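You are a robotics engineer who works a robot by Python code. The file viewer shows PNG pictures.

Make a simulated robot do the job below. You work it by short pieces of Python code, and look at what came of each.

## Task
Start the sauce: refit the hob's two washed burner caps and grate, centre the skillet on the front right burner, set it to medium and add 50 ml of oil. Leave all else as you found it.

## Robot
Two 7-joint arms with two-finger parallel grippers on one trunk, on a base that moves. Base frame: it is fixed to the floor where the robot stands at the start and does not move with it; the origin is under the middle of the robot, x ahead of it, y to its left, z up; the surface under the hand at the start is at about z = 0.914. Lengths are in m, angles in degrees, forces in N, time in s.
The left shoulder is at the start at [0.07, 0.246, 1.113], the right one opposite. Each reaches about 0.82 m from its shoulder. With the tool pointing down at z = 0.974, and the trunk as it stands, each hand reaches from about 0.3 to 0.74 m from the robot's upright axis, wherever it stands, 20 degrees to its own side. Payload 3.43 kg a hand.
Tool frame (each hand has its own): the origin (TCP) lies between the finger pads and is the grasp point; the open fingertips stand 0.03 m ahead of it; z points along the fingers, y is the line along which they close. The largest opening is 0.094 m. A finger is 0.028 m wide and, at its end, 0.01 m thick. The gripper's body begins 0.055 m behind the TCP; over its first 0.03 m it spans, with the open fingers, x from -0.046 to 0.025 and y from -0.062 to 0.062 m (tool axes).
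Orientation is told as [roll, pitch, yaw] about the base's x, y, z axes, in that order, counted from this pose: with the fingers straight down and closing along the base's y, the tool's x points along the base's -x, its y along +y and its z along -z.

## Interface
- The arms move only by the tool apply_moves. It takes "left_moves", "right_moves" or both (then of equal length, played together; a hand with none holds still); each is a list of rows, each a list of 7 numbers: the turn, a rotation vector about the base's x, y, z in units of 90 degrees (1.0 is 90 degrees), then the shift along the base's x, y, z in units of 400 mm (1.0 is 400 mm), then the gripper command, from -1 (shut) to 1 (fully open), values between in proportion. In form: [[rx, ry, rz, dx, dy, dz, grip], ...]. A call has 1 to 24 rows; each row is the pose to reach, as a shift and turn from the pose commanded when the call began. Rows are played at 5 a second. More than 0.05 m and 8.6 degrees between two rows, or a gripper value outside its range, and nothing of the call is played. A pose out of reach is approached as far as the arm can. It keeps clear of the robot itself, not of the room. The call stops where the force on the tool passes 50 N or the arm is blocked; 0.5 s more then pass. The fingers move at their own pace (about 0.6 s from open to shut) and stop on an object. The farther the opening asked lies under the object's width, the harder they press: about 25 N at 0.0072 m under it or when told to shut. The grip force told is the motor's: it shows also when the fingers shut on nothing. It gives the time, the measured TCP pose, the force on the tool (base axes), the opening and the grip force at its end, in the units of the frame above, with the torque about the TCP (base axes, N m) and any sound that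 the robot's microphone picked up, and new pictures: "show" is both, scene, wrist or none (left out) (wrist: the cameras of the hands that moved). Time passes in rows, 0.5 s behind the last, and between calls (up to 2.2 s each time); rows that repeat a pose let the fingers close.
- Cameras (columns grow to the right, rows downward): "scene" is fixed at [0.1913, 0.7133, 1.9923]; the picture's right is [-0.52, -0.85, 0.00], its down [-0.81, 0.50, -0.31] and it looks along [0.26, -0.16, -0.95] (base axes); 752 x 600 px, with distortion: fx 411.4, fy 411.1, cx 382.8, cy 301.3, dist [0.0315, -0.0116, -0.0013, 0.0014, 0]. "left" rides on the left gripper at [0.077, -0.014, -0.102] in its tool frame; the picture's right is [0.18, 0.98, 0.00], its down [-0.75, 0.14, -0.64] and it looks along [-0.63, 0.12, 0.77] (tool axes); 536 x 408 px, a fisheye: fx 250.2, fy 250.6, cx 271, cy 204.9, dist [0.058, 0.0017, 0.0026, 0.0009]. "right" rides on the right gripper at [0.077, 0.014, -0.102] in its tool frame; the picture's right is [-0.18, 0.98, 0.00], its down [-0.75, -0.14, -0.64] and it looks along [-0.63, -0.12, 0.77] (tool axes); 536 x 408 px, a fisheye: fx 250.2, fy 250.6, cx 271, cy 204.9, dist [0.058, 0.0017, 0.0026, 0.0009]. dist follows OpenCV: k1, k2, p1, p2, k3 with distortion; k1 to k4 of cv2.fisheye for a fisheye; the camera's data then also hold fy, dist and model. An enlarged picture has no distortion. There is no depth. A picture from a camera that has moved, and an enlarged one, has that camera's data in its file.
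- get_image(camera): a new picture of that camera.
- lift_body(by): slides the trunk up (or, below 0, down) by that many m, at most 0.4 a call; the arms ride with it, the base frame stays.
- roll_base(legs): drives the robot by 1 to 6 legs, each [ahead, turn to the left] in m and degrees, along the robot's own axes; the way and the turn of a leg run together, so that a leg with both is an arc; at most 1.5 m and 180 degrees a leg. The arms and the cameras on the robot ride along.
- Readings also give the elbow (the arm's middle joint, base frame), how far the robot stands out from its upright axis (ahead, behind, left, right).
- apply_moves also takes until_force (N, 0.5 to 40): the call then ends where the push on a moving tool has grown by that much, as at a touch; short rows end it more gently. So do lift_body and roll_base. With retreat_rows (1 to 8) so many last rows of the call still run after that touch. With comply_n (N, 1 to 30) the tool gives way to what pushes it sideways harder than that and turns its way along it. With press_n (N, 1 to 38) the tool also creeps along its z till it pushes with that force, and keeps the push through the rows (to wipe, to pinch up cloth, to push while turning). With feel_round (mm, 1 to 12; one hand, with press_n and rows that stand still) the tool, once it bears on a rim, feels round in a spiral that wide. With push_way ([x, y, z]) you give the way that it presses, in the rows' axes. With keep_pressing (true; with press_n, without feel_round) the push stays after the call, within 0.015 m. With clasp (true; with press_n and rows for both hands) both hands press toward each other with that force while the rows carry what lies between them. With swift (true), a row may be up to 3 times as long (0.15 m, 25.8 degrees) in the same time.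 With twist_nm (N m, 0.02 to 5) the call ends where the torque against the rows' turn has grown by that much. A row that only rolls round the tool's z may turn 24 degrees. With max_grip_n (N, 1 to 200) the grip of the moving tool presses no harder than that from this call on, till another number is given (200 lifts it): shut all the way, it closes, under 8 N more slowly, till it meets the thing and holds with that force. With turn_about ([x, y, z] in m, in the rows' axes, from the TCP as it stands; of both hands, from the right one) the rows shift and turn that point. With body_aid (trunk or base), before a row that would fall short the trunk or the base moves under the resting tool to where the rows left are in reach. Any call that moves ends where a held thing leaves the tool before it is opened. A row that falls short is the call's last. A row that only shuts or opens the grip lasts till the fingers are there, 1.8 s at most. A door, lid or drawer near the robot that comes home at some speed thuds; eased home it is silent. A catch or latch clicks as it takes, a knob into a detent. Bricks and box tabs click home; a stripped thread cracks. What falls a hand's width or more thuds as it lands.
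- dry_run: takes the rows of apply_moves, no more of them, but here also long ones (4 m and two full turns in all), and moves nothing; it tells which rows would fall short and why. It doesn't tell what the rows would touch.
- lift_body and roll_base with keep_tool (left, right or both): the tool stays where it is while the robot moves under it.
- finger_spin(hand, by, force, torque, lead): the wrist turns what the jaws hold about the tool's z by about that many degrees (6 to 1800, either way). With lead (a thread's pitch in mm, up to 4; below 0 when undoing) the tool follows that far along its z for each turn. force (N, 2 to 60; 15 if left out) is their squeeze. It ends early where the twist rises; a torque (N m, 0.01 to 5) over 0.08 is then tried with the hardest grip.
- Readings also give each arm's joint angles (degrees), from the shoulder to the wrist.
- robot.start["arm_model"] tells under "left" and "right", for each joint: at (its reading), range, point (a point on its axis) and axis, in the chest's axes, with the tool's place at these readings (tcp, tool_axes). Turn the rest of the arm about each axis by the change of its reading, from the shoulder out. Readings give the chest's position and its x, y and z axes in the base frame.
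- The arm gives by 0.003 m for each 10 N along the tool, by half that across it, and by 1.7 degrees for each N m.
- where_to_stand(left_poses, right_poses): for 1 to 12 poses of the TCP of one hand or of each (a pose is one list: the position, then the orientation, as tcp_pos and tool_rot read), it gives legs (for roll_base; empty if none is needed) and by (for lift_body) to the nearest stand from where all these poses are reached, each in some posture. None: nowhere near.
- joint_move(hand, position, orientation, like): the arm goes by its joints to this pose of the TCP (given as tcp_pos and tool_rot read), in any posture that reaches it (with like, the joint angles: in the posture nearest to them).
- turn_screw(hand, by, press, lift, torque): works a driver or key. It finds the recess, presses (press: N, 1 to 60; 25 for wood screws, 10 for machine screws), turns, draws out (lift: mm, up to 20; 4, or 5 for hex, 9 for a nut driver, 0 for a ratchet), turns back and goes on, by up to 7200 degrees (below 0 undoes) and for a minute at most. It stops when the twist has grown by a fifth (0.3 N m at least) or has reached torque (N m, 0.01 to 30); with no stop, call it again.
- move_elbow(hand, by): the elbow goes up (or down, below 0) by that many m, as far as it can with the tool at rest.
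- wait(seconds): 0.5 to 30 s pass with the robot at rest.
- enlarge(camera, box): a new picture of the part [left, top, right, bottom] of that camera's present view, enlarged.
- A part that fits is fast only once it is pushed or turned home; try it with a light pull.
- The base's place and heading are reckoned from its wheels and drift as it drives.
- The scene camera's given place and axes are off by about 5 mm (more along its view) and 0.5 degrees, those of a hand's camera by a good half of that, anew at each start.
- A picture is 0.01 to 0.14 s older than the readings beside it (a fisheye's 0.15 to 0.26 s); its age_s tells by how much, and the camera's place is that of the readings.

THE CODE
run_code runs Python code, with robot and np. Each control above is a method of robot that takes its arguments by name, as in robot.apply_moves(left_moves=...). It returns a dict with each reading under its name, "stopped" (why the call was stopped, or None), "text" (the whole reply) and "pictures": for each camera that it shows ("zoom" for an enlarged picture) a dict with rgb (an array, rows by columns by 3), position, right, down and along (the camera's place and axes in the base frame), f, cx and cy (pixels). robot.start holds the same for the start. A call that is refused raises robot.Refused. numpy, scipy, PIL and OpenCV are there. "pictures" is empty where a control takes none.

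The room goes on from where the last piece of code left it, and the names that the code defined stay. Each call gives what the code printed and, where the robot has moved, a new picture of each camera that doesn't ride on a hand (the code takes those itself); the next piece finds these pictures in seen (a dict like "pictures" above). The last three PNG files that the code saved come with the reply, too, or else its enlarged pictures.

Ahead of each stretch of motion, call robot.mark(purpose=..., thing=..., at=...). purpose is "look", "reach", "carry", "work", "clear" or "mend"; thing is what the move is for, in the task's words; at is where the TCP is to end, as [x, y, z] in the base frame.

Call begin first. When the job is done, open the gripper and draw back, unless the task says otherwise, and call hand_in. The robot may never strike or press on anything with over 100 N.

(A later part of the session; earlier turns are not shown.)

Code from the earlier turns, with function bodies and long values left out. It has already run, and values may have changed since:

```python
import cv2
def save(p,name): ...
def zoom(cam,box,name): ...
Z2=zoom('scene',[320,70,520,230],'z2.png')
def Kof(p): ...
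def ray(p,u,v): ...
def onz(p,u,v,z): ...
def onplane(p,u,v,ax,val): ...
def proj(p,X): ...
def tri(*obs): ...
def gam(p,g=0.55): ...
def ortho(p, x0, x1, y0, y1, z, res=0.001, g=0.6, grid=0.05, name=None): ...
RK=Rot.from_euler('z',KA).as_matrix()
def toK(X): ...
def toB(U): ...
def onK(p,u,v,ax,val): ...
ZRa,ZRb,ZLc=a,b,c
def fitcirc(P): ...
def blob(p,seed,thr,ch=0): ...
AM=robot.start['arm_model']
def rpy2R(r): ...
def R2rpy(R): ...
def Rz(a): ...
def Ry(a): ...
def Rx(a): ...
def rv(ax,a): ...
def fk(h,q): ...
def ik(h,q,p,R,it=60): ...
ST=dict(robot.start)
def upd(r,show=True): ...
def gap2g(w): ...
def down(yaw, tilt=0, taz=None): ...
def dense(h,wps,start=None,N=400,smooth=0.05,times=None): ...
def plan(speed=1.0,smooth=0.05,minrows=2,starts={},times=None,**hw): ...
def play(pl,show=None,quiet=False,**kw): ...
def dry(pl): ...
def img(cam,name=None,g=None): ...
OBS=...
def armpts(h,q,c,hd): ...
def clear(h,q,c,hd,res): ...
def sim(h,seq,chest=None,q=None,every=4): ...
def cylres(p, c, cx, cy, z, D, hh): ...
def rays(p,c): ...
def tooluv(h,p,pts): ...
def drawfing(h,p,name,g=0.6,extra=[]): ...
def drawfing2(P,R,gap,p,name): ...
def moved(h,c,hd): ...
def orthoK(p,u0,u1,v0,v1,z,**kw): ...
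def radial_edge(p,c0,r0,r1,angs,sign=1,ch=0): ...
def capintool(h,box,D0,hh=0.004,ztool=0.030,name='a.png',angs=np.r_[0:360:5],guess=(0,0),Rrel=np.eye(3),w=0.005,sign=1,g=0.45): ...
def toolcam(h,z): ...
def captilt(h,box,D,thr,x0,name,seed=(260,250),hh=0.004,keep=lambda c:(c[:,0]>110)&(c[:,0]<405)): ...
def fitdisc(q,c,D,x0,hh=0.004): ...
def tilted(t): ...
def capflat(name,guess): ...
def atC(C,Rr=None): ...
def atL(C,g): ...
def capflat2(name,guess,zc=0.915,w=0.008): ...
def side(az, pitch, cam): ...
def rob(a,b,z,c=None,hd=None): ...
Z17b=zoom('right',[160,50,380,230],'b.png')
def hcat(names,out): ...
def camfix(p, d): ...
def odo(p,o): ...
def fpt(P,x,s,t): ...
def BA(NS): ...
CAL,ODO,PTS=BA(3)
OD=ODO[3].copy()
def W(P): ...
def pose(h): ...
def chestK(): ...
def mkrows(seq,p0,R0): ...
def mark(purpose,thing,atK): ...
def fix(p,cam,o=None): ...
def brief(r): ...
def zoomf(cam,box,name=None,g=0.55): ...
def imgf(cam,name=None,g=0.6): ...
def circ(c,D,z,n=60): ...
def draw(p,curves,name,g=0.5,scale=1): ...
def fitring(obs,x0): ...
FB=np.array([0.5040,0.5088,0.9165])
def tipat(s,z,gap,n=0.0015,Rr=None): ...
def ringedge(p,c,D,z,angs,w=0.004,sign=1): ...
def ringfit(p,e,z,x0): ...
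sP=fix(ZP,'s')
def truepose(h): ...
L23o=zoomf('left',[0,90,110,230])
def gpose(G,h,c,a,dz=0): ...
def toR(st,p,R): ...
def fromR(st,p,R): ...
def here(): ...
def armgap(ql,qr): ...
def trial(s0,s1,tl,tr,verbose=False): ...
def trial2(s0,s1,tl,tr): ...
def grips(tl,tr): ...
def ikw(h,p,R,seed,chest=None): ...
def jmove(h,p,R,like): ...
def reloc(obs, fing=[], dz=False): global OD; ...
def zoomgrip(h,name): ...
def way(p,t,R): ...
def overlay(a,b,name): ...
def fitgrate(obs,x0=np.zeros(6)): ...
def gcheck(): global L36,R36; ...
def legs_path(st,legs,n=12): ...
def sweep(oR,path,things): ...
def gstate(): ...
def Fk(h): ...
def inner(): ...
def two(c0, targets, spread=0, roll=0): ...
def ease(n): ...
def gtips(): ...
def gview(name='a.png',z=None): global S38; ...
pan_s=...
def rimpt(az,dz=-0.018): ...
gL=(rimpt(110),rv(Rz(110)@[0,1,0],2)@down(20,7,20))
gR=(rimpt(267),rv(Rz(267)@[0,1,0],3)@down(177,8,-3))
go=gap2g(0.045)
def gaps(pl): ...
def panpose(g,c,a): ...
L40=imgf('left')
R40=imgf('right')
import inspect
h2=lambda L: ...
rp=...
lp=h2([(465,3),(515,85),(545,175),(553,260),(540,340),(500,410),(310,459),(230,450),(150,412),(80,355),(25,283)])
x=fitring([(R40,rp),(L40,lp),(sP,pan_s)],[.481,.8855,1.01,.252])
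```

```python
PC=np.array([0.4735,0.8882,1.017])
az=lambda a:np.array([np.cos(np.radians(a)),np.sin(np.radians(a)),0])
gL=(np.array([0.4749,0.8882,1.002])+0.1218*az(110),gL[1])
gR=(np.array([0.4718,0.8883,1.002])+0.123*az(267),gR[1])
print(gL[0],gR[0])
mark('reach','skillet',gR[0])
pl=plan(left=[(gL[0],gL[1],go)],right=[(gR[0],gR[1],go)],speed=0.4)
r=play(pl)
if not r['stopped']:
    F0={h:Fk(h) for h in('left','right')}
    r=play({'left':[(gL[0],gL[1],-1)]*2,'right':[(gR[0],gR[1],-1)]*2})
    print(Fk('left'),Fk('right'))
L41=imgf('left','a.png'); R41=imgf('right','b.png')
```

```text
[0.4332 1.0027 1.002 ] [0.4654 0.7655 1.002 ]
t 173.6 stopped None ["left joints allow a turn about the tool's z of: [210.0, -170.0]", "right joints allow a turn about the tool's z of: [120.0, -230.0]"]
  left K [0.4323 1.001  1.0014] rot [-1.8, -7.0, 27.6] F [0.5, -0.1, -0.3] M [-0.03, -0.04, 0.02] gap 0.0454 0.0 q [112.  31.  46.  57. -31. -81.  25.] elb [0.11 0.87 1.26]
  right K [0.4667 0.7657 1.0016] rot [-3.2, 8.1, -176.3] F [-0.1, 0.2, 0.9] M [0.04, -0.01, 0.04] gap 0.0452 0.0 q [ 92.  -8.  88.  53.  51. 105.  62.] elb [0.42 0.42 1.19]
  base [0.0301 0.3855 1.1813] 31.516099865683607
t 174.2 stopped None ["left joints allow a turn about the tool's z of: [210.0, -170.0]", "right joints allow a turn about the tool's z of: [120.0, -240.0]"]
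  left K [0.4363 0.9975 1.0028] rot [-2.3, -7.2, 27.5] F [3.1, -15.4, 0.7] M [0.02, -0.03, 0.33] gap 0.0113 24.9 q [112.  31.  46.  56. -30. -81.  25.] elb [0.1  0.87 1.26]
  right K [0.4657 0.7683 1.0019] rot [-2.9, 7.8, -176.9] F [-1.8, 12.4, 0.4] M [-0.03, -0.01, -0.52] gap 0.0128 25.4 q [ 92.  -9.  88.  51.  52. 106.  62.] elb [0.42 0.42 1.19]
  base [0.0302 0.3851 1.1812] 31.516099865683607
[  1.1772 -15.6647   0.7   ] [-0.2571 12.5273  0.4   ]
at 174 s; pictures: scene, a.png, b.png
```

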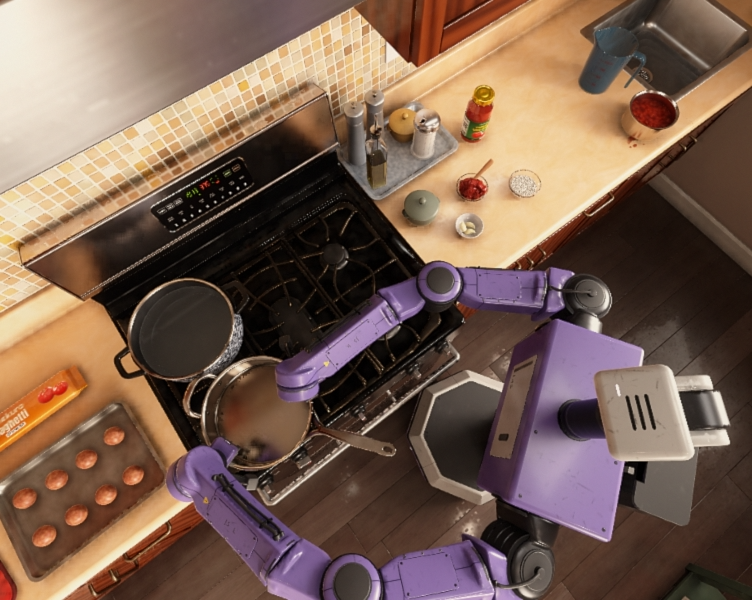

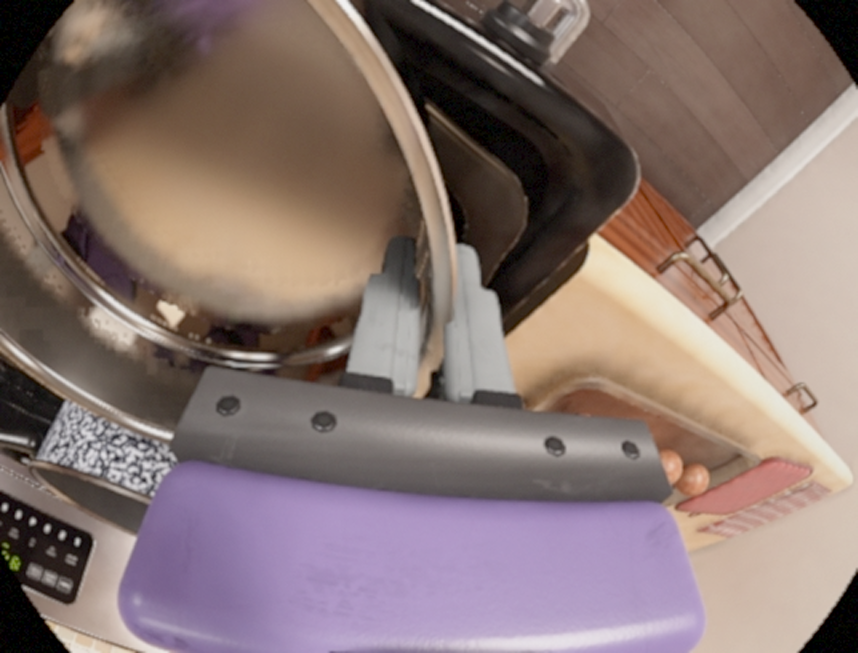

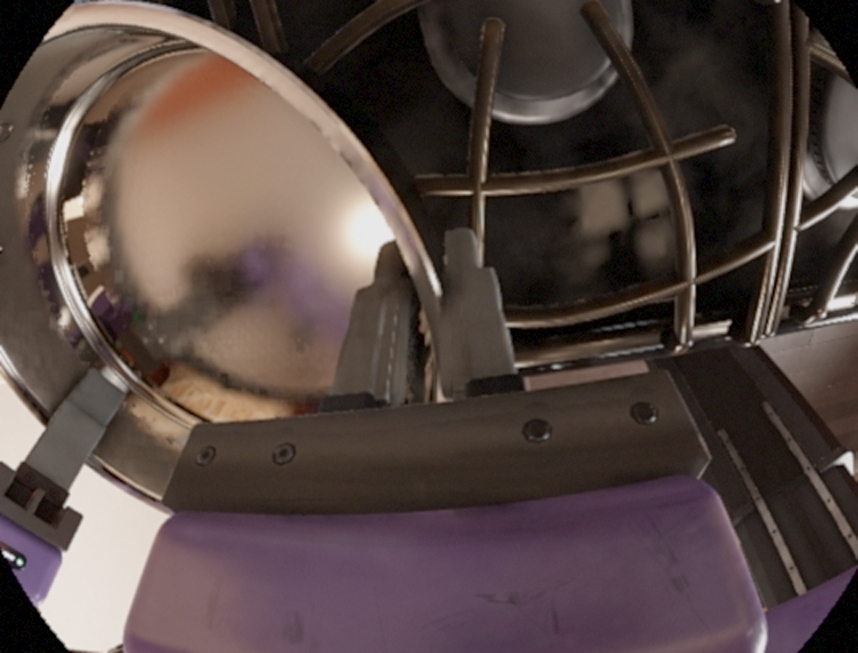

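```python
from scipy.interpolate import PchipInterpolator
PC=np.array([0.4735,0.887,1.017]); FBc=np.array([0.505,0.5092,1.017]); print(FB)
keys=[(PC,0),(PC+[-.006,0,.022],1),(PC+[-.033,-.04,.03],12),(np.array([.468,.68,1.047]),26),(FBc+[0,0,.02],35)]
K_=np.array([np.r_[c,a] for c,a in keys])
d=np.r_[0,np.cumsum(np.maximum(np.linalg.norm(np.diff(K_[:,:3],axis=0),axis=1)/0.016,np.abs(np.diff(K_[:,3]))/2.0))]
print(d)
sp=PchipInterpolator(d,K_,axis=0)
n=int(d[-1])+4
tg=[(k[:3],k[3]) for k in sp(ease(n)*d[-1])]
print(inner())
def two2(c0,tg,spread,nsp=3):
    out={}
    pL,_=pose('left'); pR,_=pose('right'); dd=pL-pR; dd[2]=0; dd/=np.linalg.norm(dd)
    for h,sg in(('left',1),('right',-1)):
        p,R=pose(h); out[h]=[(c+Rz(a)@(p-c0+dd*sg*spread/2*min(1,(i+1)/nsp)),Rz(a)@R,-1) for i,(c,a) in enumerate(tg)]
    return out
plc=two2(PC,tg,-0.006)
print(n); sim('left',plc['left'],every=6); sim('right',plc['right'],every=6); gaps(plc)
print([np.round(t[0],3) for t in tg[:8]])
```

```text
[0.504  0.5088 0.9165]
[ 0.      1.4252  6.9252 17.5033 28.4438]
(np.float64(-14.072993719555454), array([-0.127 ,  0.9919,  0.    ]))
32
0 [0.435 0.996 1.007] [112.  31.  46.  57. -30. -81.  25.] err 0.000 elb [0.1  0.87 1.26] {}
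6 [0.391 0.963 1.032] [126.  39.  40.  78. -35. -78.  42.] err 0.000 elb [0.05 0.88 1.3 ] {}
12 [0.378 0.878 1.033] [135.  36.  36.  96. -39. -71.  64.] err 0.000 elb [0.04 0.86 1.34] {}
18 [0.387 0.766 1.033] [139.  25.  38. 106. -38. -64.  84.] err 0.000 elb [0.07 0.82 1.37] {}
24 [0.398 0.666 1.03 ] [141.  11.  43. 107. -33. -60. 100.] err 0.000 elb [0.11 0.76 1.39] {}
30 [0.412 0.58  1.023] [141.  -2.  49. 103. -28. -60. 110.] err 0.000 elb [0.15 0.71 1.39] {}
31 [0.413 0.576 1.023] [141.  -3.  49. 102. -28. -60. 111.] err 0.000 elb [0.15 0.7  1.39] {}
0 [0.465 0.769 1.007] [ 93. -10.  88.  49.  52. 106.  61.] err 0.000 elb [0.41 0.43 1.19] {}
6 [0.454 0.747 1.031] [ 95.  -3.  89.  62.  53. 108.  57.] err 0.000 elb [0.44 0.4  1.21] {}
12 [0.477 0.675 1.032] [ 96.  14.  89.  83.  54. 106.  52.] err 0.000 elb [0.48 0.33 1.21] {}
18 [0.51  0.577 1.032] [ 96.  35.  89. 102.  56. 105.  43.] err 0.000 elb [0.51 0.22 1.21] {}
24 [0.539 0.49  1.029] [ 97.  53.  88. 112.  57. 103.  32.] err 0.000 elb [0.5  0.13 1.21] {}
30 [0.564 0.413 1.022] [ 98.  67.  86. 118.  58. 102.  19.] err 0.000 elb [0.47 0.07 1.2 ] {}
31 [0.565 0.41  1.022] [ 98.  68.  86. 118.  58. 102.  19.] err 0.000 elb [0.47 0.06 1.2 ] {}
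arm gaps [0.1 0.1 0.1 0.1 0.1 0.1 0.1 0.1 0.1 0.1 0.1 0.1 0.1 0.1 0.1 0.1 0.1 0.1 0.1 0.1 0.1 0.1 0.1 0.1 0.1 0.1 0.1 0.1 0.1 0.1 0.1 0.1]
[array([0.473, 0.887, 1.022]), array([0.47 , 0.887, 1.031]), array([0.467, 0.887, 1.039]), array([0.462, 0.885, 1.042]), array([0.456, 0.879, 1.044]), array([0.449, 0.872, 1.045]), array([0.444, 0.862, 1.046]), array([0.441, 0.852, 1.047])]
at 174 s; pictures: none, as the robot has not moved
```

```python
mark('carry','skillet',plc['right'][-1][0]-[0,0,.02])
s=np.r_[ease(4)*d[1], d[1]+ease(24)*(d[-1]-d[1])]
tg=[(k[:3],k[3]) for k in sp(s)]
plc=two2(PC,tg,-0.006)
pL0,RL0=pose('left'); pR0,RR0=pose('right')
r=play({h:v[:4] for h,v in plc.items()})
print(Fk('left'),Fk('right'),inner())
fz=Fk('left')[2]+Fk('right')[2]
if not r['stopped'] and -25<fz<-5 and min(ST['left_finger_gap'],ST['right_finger_gap'])>0.008 and abs(inner()[0])<20:
    plc2=two2(tg[3][0],[(c,a-tg[3][1]) for c,a in tg[4:]],0)
    r=play(plc2)
    print(Fk('left'),Fk('right'),inner())
L42=imgf('left','a.png'); R42=imgf('right','b.png')
```

```text
t 175.3 stopped None ["left joints allow a turn about the tool's z of: [210.0, -170.0]", "right joints allow a turn about the tool's z of: [120.0, -230.0]"]
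  left K [0.4262 0.999  1.0189] rot [-2.7, -6.8, 28.9] F [-0.5, -4.9, -5.6] M [-0.11, 0.01, 0.35] gap 0.0112 25.0 q [114.  33.  47.  59. -31. -83.  28.] elb [0.09 0.88 1.27]
  right K [0.4626 0.7677 1.0208] rot [-2.9, 7.6, -176.2] F [0.3, 4.0, -6.2] M [0.1, 0.01, -0.58] gap 0.0124 25.3 q [ 94.  -9.  88.  52.  52. 108.  61.] elb [0.42 0.42 1.2 ]
  base [0.0311 0.3898 1.1805] 31.516099865683607
[-1.1005 -4.8009 -5.6   ] [ 0.791   3.9325 -6.2   ] (np.float64(-4.166814968982688), array([-0.1553,  0.9879,  0.    ]))
t 180.7 stopped None ["left joints allow a turn about the tool's z of: [340.0, -80.0]", "right joints allow a turn about the tool's z of: [160.0, -190.0]"]
  left K [0.4068 0.5785 1.0198] rot [-2.4, -7.0, 62.9] F [0.6, -2.1, -4.7] M [-0.25, -0.09, 0.3] gap 0.0113 24.7 q [139.  -1.  50. 104. -31. -61. 114.] elb [0.15 0.72 1.39]
  right K [0.5663 0.4073 1.0221] rot [-3.0, 7.6, -141.7] F [-1.0, 1.6, -7.4] M [0.13, 0.05, -0.64] gap 0.0124 25.1 q [ 98.  69.  86. 118.  59. 102.  18.] elb [0.46 0.06 1.2 ]
  base [0.0309 0.3865 1.1832] 31.516099865683607
[ 0.3364 -2.158  -4.7   ] [-0.7951  1.7111 -7.4   ] (np.float64(-1.8010027461688236), array([-0.6817,  0.7316,  0.    ]))
at 181 s; pictures: scene, a.png, b.png
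```

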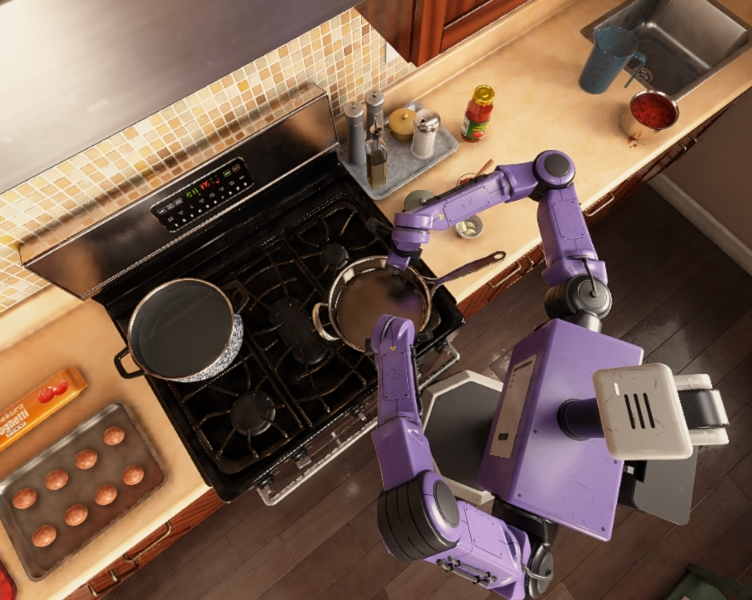

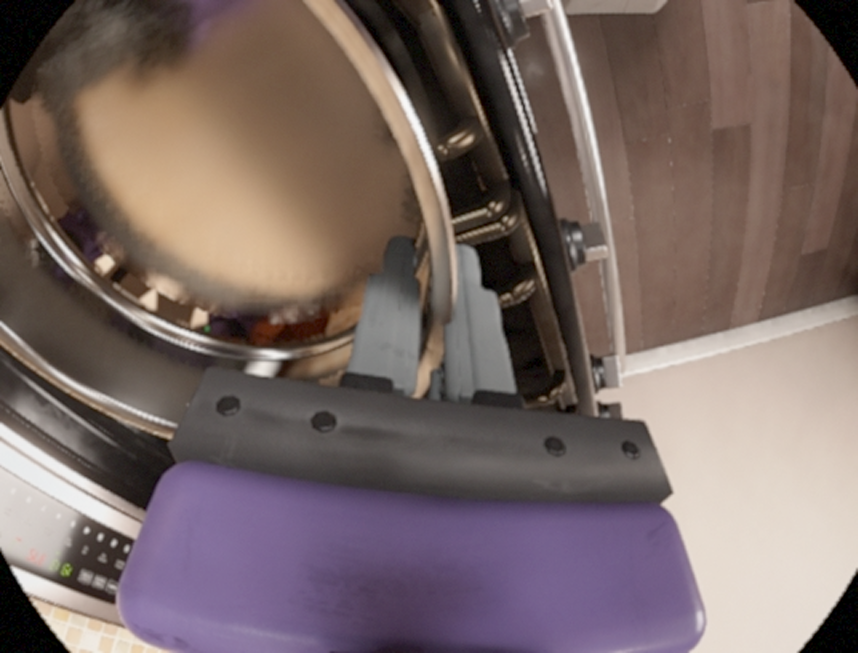

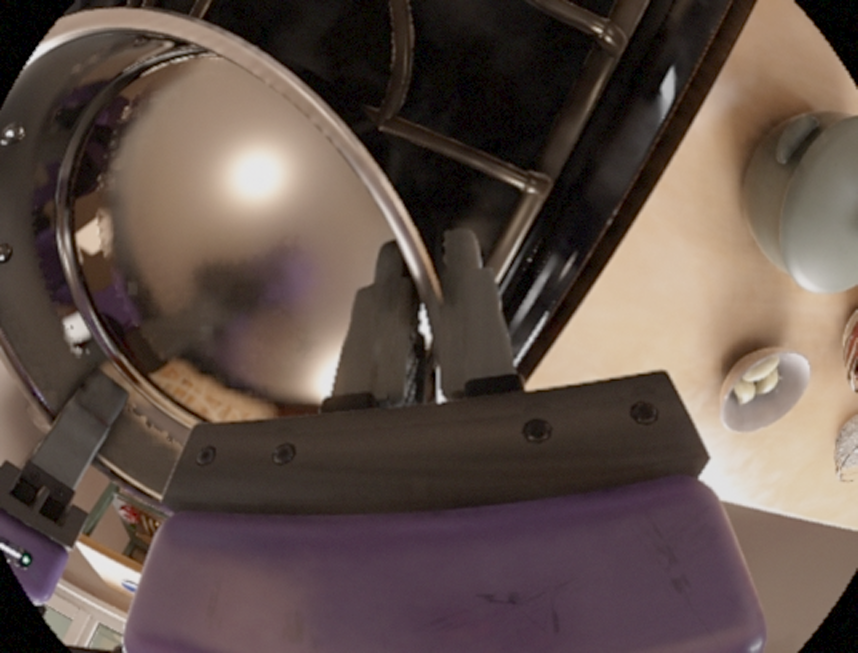

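```python
Zp=zoomf('scene',[300,230,460,370])
zr=1.036
e=[]
draw(Zp,[circ(FBc,0.25,zr)],'a.png',0.6,1)
print(Zp['rgb'].shape)
orthoK(Zp,0.35,0.66,0.35,0.67,zr,res=0.0004,grid=0.025,g=0.6,name='b.png')
s16=lambda L:[((x+.5)/1.6-.5,(y+.5)/1.6-.5) for x,y in L]
rp=s16([(70,18),(130,9),(200,19),(270,55),(330,105),(390,185),(425,255),(440,290)])
print(ringfit(R42,rp,zr,[.5,.5,.25]))
draw(R42,[circ(FBc,0.25,zr,120)],'c.png',0.6,1.6)
```

```text
(599, 752, 3)
(array([0.5136, 0.5049, 0.2248]), np.float64(0.0002725231152296004))
at 181 s; pictures: a.png, b.png, c.png
```

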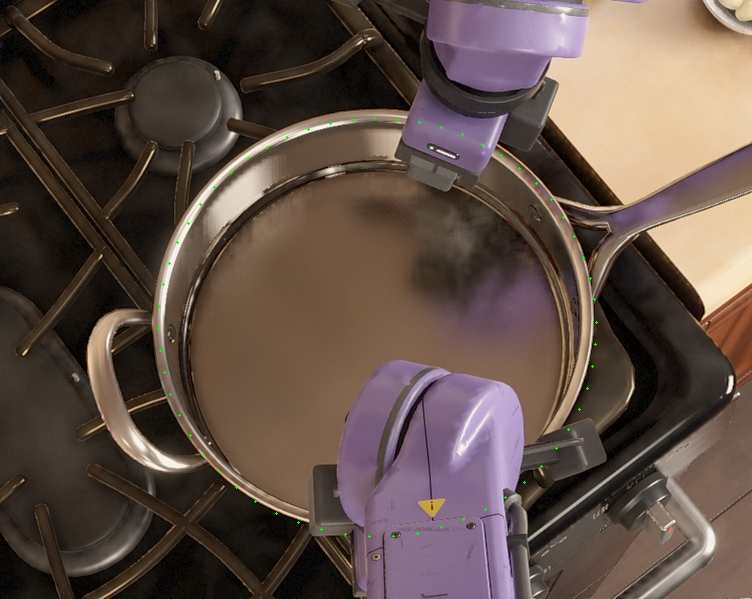

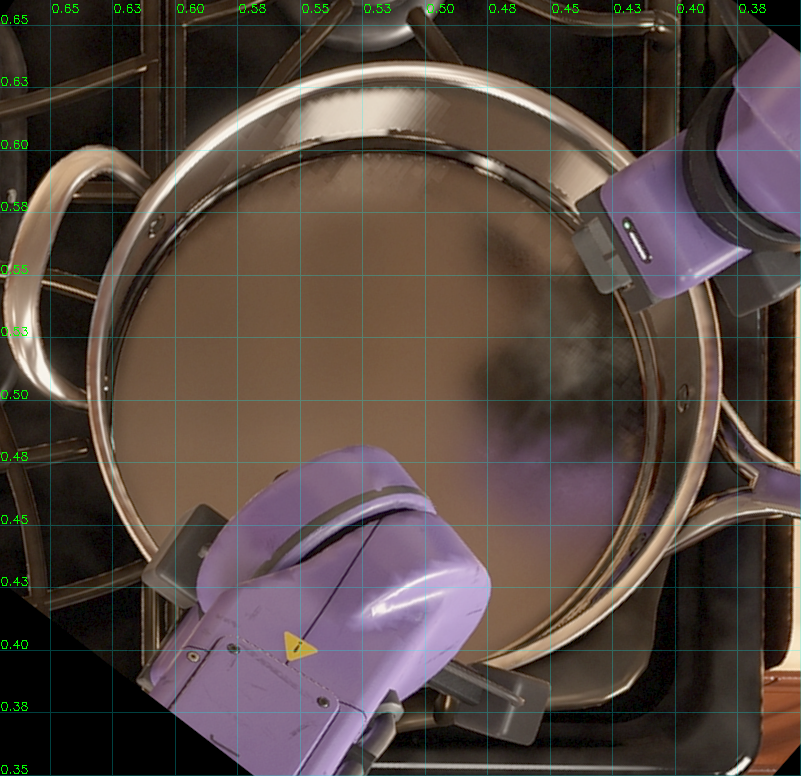

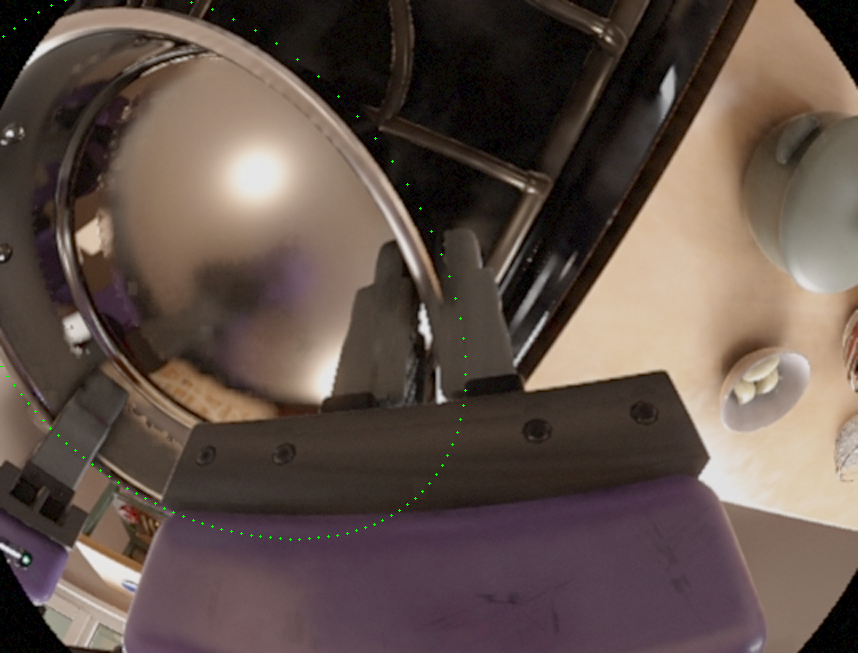

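```python
angs=[-20,-10,0,10,20,30,40,50,100,110,120,195,205,215,225,275,285]
e=ringedge(Zp,(0.509,0.5085),0.254,1.036,angs,w=0.004,sign=-1)
for z in(1.024,1.03,1.036): print(z,ringfit(Zp,e,z,[.5,.5,.25]))
angs=[-20,-10,0,10,20,30,40,50,60,70,80,90,100,110,120,205,215,225,235,245,255,265,275]
e2=ringedge(Zp,(0.4925,0.5185),0.213,1.036,angs,w=0.003,sign=-1)
for z in(0.968,0.972): print(z,ringfit(Zp,e2,z,[.5,.5,.25]))
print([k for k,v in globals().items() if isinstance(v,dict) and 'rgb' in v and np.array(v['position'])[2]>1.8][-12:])
orthoK(sP,0.43,0.58,0.43,0.58,0.934,res=0.0002,grid=0.01,g=0.45,name='a.png')
```

```text
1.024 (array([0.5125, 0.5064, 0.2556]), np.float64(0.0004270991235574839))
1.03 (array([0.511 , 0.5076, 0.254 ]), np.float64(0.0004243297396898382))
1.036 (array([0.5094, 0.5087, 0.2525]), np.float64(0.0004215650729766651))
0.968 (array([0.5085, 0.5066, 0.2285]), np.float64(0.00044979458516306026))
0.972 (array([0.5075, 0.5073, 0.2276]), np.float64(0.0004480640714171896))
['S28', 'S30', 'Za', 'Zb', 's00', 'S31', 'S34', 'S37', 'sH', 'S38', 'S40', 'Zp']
at 181 s; pictures: a.png
```

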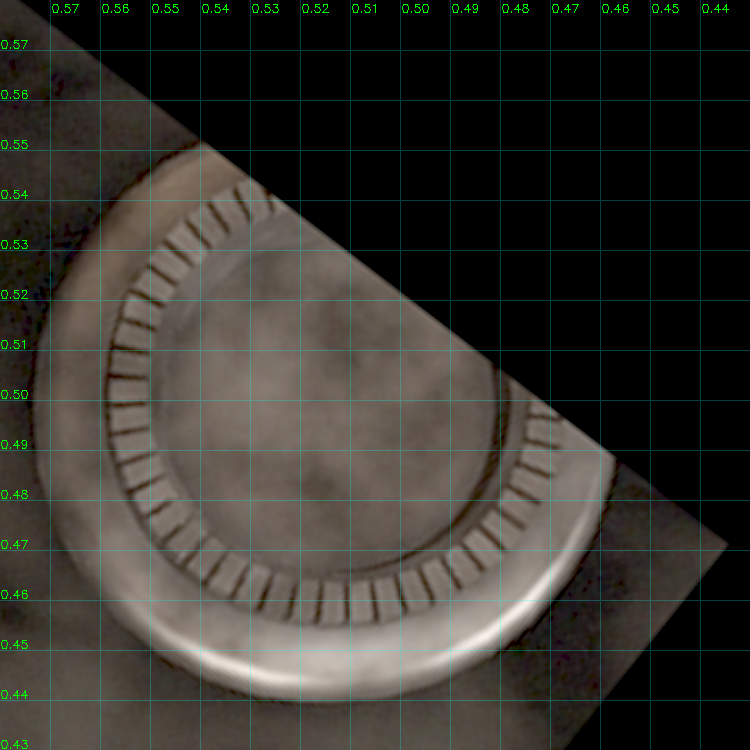

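```python
c0=np.array([0.5088,0.5073,1.036])
tg=[(c0+np.array([-0.0046*a,0.002*a,-0.0205*b]),0) for a,b in [(.3,.1),(.7,.3),(1,.55),(1,.75),(1,.9),(1,1)]]
r=play(two2(c0,tg,0),until_force=12)
print(Fk('left'),Fk('right'))
Zp2=zoomf('scene',[300,230,460,370])
angs=[-20,-10,0,10,20,30,40,50,100,110,120,195,205,215,225,275,285]
e=ringedge(Zp2,(0.505,0.51),0.253,1.016,angs,w=0.004,sign=-1)
for z in(1.005,1.016): print(z,ringfit(Zp2,e,z,[.5,.5,.25]))
angs=[-20,-10,0,10,20,30,40,50,60,70,80,90,100,110,120,205,215,225,235,245,255,265,275]
e2=ringedge(Zp2,(0.504,0.509),0.228,0.951,angs,w=0.003,sign=-1)
print(ringfit(Zp2,e2,0.951,[.5,.5,.25]))
draw(Zp2,[circ(FB,0.228,0.951),circ(FB,0.253,1.016)],'a.png',0.6,1)
for h in('left','right'):
    print(h,[ (j['range']) for j in robot.start['arm_model'][h]['joints']] if 'joints' in robot.start['arm_model'][h] else robot.start['arm_model'][h])
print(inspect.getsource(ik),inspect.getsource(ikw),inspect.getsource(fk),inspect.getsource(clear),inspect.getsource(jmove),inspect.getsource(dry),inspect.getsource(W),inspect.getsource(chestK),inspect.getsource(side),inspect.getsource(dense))
print(OBS)
```

```text
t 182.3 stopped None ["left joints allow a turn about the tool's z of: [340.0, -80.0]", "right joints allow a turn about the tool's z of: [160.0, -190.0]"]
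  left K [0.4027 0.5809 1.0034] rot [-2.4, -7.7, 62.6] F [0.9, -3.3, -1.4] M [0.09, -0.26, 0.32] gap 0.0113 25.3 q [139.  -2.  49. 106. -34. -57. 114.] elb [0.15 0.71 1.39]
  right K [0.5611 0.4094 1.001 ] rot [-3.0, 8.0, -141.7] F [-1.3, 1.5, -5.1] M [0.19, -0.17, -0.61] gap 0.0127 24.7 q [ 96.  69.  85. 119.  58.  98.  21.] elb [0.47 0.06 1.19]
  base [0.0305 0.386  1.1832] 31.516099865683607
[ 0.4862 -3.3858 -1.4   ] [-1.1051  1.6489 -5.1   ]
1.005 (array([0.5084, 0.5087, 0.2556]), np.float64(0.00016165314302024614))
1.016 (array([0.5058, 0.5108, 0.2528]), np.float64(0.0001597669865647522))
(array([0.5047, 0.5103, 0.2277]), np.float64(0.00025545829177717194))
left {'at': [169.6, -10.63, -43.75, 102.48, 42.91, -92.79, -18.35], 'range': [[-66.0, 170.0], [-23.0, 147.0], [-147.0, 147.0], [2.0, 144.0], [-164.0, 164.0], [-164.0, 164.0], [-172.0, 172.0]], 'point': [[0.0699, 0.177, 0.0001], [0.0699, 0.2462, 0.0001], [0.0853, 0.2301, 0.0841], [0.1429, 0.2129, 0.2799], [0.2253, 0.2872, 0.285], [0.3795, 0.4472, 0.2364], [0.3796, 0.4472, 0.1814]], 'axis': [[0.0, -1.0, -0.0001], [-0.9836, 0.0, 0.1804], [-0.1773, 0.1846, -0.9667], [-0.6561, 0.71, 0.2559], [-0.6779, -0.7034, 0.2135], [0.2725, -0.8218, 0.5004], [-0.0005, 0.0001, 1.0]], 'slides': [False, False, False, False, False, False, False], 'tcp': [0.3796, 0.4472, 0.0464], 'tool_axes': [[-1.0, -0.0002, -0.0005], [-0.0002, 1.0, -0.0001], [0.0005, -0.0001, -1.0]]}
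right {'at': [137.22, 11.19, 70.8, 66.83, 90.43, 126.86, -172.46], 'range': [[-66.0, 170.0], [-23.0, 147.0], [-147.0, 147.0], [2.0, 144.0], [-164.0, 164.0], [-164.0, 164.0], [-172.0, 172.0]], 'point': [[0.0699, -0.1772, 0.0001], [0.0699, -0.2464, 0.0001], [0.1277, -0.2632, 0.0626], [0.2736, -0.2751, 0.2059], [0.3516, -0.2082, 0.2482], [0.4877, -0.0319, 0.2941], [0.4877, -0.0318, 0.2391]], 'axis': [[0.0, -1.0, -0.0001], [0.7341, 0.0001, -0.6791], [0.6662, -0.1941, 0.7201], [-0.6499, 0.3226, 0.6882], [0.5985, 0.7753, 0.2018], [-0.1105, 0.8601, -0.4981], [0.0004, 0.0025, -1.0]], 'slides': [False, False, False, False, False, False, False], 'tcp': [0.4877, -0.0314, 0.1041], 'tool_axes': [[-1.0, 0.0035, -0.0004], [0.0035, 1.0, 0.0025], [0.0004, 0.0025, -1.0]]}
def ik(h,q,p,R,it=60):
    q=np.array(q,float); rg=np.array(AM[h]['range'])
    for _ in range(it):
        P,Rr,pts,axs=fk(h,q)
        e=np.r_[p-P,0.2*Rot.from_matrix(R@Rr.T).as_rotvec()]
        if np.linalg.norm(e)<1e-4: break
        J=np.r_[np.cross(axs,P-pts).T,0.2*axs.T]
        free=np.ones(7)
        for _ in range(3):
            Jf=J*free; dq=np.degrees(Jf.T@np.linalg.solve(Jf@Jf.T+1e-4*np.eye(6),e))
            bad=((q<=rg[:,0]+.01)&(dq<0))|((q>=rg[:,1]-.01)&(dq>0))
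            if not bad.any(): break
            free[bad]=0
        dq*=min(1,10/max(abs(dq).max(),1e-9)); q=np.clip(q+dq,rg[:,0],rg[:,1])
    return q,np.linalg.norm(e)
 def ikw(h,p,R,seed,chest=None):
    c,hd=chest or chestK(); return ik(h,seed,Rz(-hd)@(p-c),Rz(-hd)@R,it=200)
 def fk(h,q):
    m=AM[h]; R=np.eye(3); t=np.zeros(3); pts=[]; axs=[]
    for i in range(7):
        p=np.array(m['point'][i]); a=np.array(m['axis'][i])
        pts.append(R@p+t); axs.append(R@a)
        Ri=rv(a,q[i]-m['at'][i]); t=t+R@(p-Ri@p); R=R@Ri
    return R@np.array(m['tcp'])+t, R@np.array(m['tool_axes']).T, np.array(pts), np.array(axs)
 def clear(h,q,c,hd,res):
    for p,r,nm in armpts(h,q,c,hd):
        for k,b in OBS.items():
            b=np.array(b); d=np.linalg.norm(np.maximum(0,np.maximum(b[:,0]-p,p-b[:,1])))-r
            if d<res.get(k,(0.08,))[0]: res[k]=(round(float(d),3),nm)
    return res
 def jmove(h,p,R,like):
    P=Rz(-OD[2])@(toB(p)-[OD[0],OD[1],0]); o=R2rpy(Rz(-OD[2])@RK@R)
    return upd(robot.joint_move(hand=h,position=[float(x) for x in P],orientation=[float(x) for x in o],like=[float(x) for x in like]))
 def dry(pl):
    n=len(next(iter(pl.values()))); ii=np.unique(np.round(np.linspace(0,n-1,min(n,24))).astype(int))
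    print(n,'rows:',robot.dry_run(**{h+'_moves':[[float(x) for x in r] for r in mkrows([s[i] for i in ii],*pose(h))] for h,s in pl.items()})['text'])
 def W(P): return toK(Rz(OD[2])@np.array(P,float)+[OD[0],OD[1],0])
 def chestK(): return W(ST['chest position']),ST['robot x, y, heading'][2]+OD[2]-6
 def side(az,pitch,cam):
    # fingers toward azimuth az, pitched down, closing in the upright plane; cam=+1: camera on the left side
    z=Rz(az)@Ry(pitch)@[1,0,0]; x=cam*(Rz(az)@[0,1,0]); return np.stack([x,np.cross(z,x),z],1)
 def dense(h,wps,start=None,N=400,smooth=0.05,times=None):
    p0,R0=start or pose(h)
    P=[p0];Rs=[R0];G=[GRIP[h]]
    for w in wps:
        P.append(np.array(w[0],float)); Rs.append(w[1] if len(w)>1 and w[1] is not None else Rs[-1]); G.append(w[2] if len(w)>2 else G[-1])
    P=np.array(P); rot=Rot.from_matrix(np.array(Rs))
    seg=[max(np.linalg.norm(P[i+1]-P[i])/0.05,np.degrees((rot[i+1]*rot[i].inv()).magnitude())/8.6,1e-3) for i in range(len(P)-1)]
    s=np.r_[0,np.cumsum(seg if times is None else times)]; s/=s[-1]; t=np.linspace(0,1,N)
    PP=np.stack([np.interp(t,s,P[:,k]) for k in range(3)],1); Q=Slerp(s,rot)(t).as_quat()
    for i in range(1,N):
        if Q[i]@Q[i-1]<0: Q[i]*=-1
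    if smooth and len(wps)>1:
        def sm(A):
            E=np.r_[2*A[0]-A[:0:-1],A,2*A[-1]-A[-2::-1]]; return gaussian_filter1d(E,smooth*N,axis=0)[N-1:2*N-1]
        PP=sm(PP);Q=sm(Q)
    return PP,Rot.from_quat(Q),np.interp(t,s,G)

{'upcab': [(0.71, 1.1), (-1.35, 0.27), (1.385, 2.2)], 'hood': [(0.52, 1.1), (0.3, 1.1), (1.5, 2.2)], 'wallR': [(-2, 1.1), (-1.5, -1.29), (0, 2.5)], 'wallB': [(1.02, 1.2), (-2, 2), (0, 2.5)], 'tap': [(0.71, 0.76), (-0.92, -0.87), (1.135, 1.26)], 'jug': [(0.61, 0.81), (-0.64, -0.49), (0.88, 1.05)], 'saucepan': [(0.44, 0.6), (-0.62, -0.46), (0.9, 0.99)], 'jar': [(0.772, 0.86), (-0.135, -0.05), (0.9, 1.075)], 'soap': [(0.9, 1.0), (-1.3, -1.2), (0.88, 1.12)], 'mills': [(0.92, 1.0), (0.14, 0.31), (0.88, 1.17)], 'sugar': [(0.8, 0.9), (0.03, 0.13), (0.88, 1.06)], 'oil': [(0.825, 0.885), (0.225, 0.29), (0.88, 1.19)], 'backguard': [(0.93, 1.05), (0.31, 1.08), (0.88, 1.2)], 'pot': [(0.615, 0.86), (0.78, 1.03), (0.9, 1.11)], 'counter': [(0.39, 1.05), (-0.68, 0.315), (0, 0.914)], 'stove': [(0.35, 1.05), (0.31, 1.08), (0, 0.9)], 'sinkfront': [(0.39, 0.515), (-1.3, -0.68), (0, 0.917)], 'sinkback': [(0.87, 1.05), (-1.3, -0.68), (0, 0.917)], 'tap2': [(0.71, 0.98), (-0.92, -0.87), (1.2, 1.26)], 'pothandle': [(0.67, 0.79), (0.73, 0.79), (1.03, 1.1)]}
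at 182 s; pictures: scene, a.png
```

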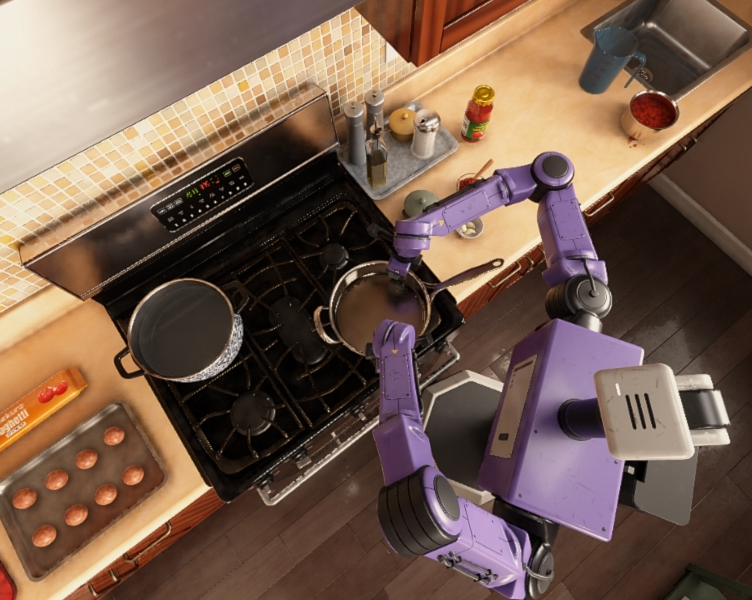

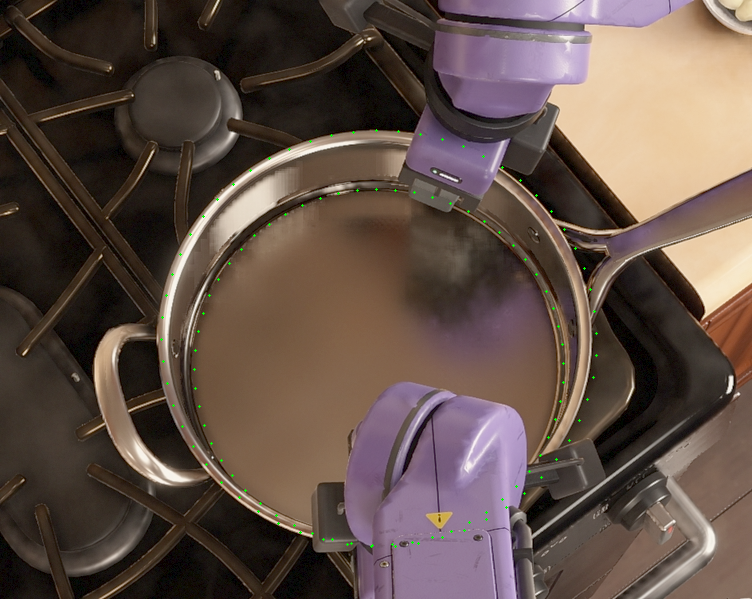

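```python
def rp6(p,R):
    P=Rz(-OD[2])@(toB(p)-[OD[0],OD[1],0]); o=R2rpy(Rz(-OD[2])@RK@R); return [float(x) for x in np.r_[P,o]]
def front(roll=0,az=0,pitch=0):
    # fingers along +u, camera on top for roll=0; roll>0 = clockwise as seen from behind the hand
    return Rz(az)@Ry(pitch)@Rx(roll)@np.array([[0,0,1.],[0,-1,0],[1,0,0]])
print(np.linalg.det(front()))
kp=np.array([0.305,0.41,0.84])
for h in('left','right'):
    r=robot.where_to_stand(**{h+'_poses':[rp6(kp,front(a)) for a in(0,-90,-180)]+[rp6(kp-[0.04,0,0],front(0))]})
    print(h,r['text'])
Zo=zoomf('scene',[330,100,430,200],'a.png',0.6)
Zk=zoomf('scene',[385,315,475,385],'b.png',0.5)
save(hcat([gam(Z2,0.55),gam(ZRb,0.55)]) if False else np.hstack([cv2.resize(gam(z,0.55),(int(z['rgb'].shape[1]*500/z['rgb'].shape[0]),500)) for z in (ZRb,Z17b,L23o)]),'c.png')
```

```text
1.0
code112:9: UserWarning: Gimbal lock detected. Setting third angle to zero since it is not possible to uniquely determine all angles.
  r=robot.where_to_stand(**{h+'_poses':[rp6(kp,front(a)) for a in(0,-90,-180)]+[rp6(kp-[0.04,0,0],front(0))]})
left legs: []
by: 0.0
right legs: []
by: 0.0
at 182 s; pictures: scene, a.png, b.png, c.png
```

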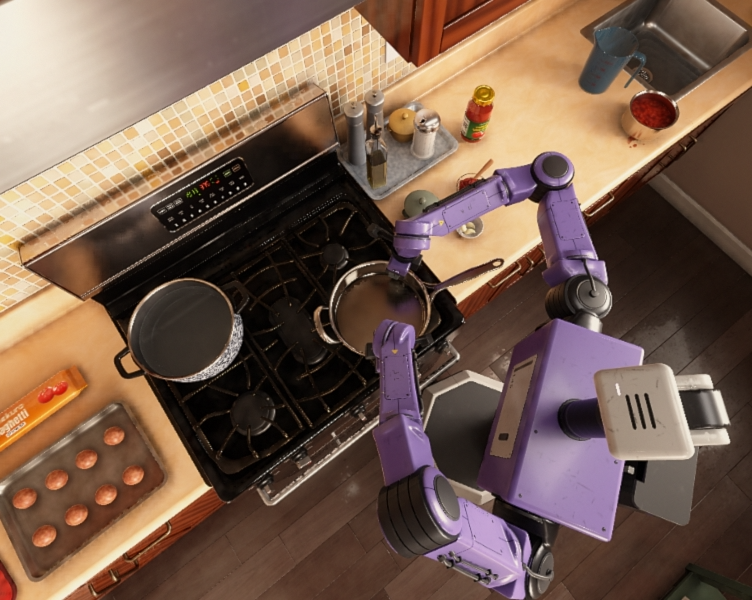

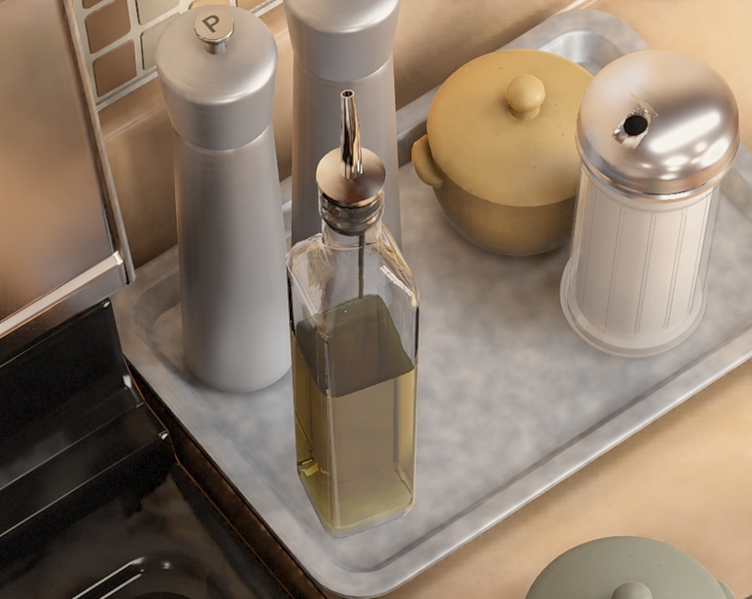

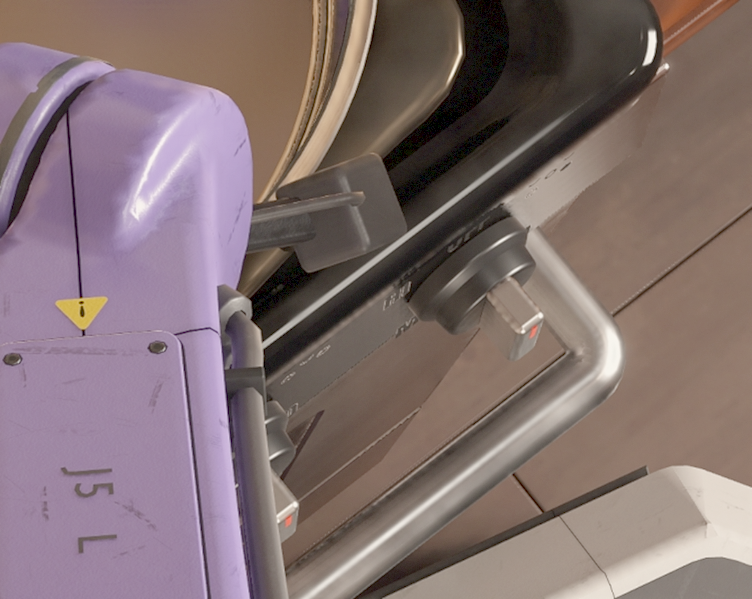

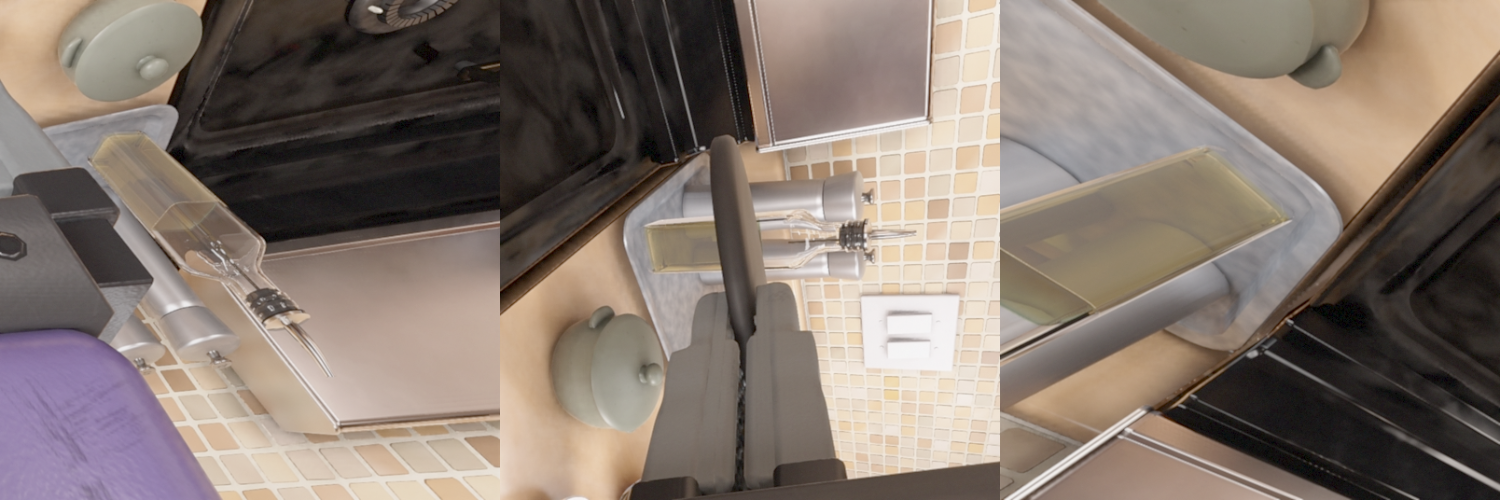

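```python
for z in(1.01,1.02):
    C=np.array([onK(Zo,u,v,2,z) for u,v in[(293,322),(379,292),(415,366),(328,398)]]); print(z,C.mean(0),[ (round(np.linalg.norm(C[i]-C[i-1]),4),round(np.degrees(np.arctan2(*(C[i]-C[i-1])[1::-1])),1)) for i in range(4)])
C=np.array([onK(Zo,u,v,2,0.917) for u,v in[(297,468),(332,539),(414,510)]]); print(C,[ (round(np.linalg.norm(C[i]-C[i-1]),4),round(np.degrees(np.arctan2(*(C[i]-C[i-1])[1::-1])),1)) for i in(1,2)])
print(PTS)
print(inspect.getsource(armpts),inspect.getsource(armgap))
print(ST.keys())
print({k:v for k,v in ST.items() if 'stand' in k or 'chest' in k or 'trunk' in k})
c,hd=chestK()
rng=np.random.default_rng(0)
def postures(h,p,R,chest=None,n=40):
    rg=np.array(AM[h]['range']); out=[]; c,hd=chest or chestK()
    for i in range(n):
        q,e=ikw(h,p,R,rg[:,0]+rng.random(7)*(rg[:,1]-rg[:,0]),chest)
        if e<1e-3: out.append((q,Rz(hd)@fk(h,q)[2][3]+c))
    out.sort(key=lambda x:x[0][1])
    return out
for h in('left','right'):
    print(h)
    for q,e in postures(h,kp,front(-45)): print(np.round(q),np.round(e,2))
```

```text
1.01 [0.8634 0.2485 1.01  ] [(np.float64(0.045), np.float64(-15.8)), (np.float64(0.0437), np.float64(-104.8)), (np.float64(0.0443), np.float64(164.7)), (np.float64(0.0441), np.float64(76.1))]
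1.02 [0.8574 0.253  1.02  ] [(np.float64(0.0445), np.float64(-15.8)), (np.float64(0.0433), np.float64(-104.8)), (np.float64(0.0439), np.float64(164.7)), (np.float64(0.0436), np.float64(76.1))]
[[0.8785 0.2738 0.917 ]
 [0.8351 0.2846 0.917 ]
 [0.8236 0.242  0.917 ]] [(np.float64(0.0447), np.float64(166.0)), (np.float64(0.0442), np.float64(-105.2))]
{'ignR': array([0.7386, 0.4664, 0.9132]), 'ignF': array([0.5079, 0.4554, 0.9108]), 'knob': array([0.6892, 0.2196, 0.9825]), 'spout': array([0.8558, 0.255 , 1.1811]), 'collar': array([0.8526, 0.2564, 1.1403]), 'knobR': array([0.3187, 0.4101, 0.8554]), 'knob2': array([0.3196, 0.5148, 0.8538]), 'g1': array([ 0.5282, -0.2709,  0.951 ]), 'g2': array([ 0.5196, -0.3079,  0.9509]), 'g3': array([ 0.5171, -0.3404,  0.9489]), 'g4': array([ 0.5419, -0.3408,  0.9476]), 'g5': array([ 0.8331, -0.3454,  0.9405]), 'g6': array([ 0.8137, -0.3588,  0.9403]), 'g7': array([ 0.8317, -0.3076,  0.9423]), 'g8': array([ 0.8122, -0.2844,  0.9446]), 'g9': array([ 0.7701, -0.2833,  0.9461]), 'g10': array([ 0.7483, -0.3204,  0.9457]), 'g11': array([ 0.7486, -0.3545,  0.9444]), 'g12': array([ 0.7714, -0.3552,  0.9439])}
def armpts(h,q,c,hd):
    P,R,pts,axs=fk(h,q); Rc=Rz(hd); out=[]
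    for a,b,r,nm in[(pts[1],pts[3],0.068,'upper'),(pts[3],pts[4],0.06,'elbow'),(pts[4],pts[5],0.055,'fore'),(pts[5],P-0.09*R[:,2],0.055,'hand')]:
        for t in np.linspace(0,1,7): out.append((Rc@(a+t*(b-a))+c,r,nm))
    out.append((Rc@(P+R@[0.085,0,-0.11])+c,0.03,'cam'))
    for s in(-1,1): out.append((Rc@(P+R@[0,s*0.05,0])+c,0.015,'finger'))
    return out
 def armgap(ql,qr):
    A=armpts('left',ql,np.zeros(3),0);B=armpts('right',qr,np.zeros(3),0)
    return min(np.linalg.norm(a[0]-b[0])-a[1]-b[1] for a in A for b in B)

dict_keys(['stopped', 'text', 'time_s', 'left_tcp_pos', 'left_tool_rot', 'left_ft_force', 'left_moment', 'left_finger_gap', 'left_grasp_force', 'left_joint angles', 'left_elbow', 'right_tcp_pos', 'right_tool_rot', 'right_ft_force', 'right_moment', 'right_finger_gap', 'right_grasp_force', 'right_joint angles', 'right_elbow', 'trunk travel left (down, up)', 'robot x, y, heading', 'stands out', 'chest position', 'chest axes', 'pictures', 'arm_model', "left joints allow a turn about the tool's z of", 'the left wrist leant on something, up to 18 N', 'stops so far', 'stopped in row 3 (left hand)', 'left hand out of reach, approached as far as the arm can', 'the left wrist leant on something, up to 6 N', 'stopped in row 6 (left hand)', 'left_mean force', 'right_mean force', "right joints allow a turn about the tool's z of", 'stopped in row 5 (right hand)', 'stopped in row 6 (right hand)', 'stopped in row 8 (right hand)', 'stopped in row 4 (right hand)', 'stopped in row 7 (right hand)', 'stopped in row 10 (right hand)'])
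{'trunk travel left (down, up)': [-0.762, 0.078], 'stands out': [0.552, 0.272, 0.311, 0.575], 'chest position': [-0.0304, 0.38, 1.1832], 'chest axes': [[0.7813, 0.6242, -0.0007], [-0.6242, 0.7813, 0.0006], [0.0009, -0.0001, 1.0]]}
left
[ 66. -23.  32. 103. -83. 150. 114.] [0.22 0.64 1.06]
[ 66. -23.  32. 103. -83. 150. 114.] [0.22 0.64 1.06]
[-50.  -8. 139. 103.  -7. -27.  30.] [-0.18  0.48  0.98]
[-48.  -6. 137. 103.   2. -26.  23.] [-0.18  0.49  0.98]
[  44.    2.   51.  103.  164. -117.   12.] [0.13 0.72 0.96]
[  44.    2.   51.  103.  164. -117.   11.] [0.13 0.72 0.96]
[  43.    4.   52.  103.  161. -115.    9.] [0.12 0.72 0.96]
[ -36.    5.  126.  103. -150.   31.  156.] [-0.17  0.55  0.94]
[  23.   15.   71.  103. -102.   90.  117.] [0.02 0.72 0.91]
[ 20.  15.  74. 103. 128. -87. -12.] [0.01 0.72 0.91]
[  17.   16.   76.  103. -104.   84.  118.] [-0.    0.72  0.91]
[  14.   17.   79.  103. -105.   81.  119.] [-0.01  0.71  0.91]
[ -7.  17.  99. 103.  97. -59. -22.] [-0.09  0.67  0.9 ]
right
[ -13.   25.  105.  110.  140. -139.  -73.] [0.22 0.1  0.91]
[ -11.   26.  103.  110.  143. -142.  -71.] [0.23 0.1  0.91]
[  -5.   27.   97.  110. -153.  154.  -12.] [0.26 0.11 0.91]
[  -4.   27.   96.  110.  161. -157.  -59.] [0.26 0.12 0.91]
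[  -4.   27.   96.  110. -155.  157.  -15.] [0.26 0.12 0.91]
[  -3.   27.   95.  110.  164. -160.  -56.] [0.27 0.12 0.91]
at 182 s; pictures: none, as the robot has not moved
```

```python
Zc=zoomf('scene',[440,300,660,560],'a.png',0.6)
S43=imgf('scene')
c,hd=chestK()
def inchest(pix,ax,val):
    o=Rz(-hd)@(toK(S43['position'])-c); dd=Rz(-hd)@toK(ray(S43,*pix)); return o+dd*(val-o[ax])/dd[ax]
print(inchest((478,484),0,0.135),inchest((514,345),0,0.135),inchest((500,497),0,0.135),inchest((558,320),0,0.135))
```

```text
[ 0.135   0.1572 -0.1283] [ 0.135  -0.1663 -0.1587] [0.135  0.1597 0.0401] [ 0.135  -0.1567  0.1018]
at 182 s; pictures: a.png
```

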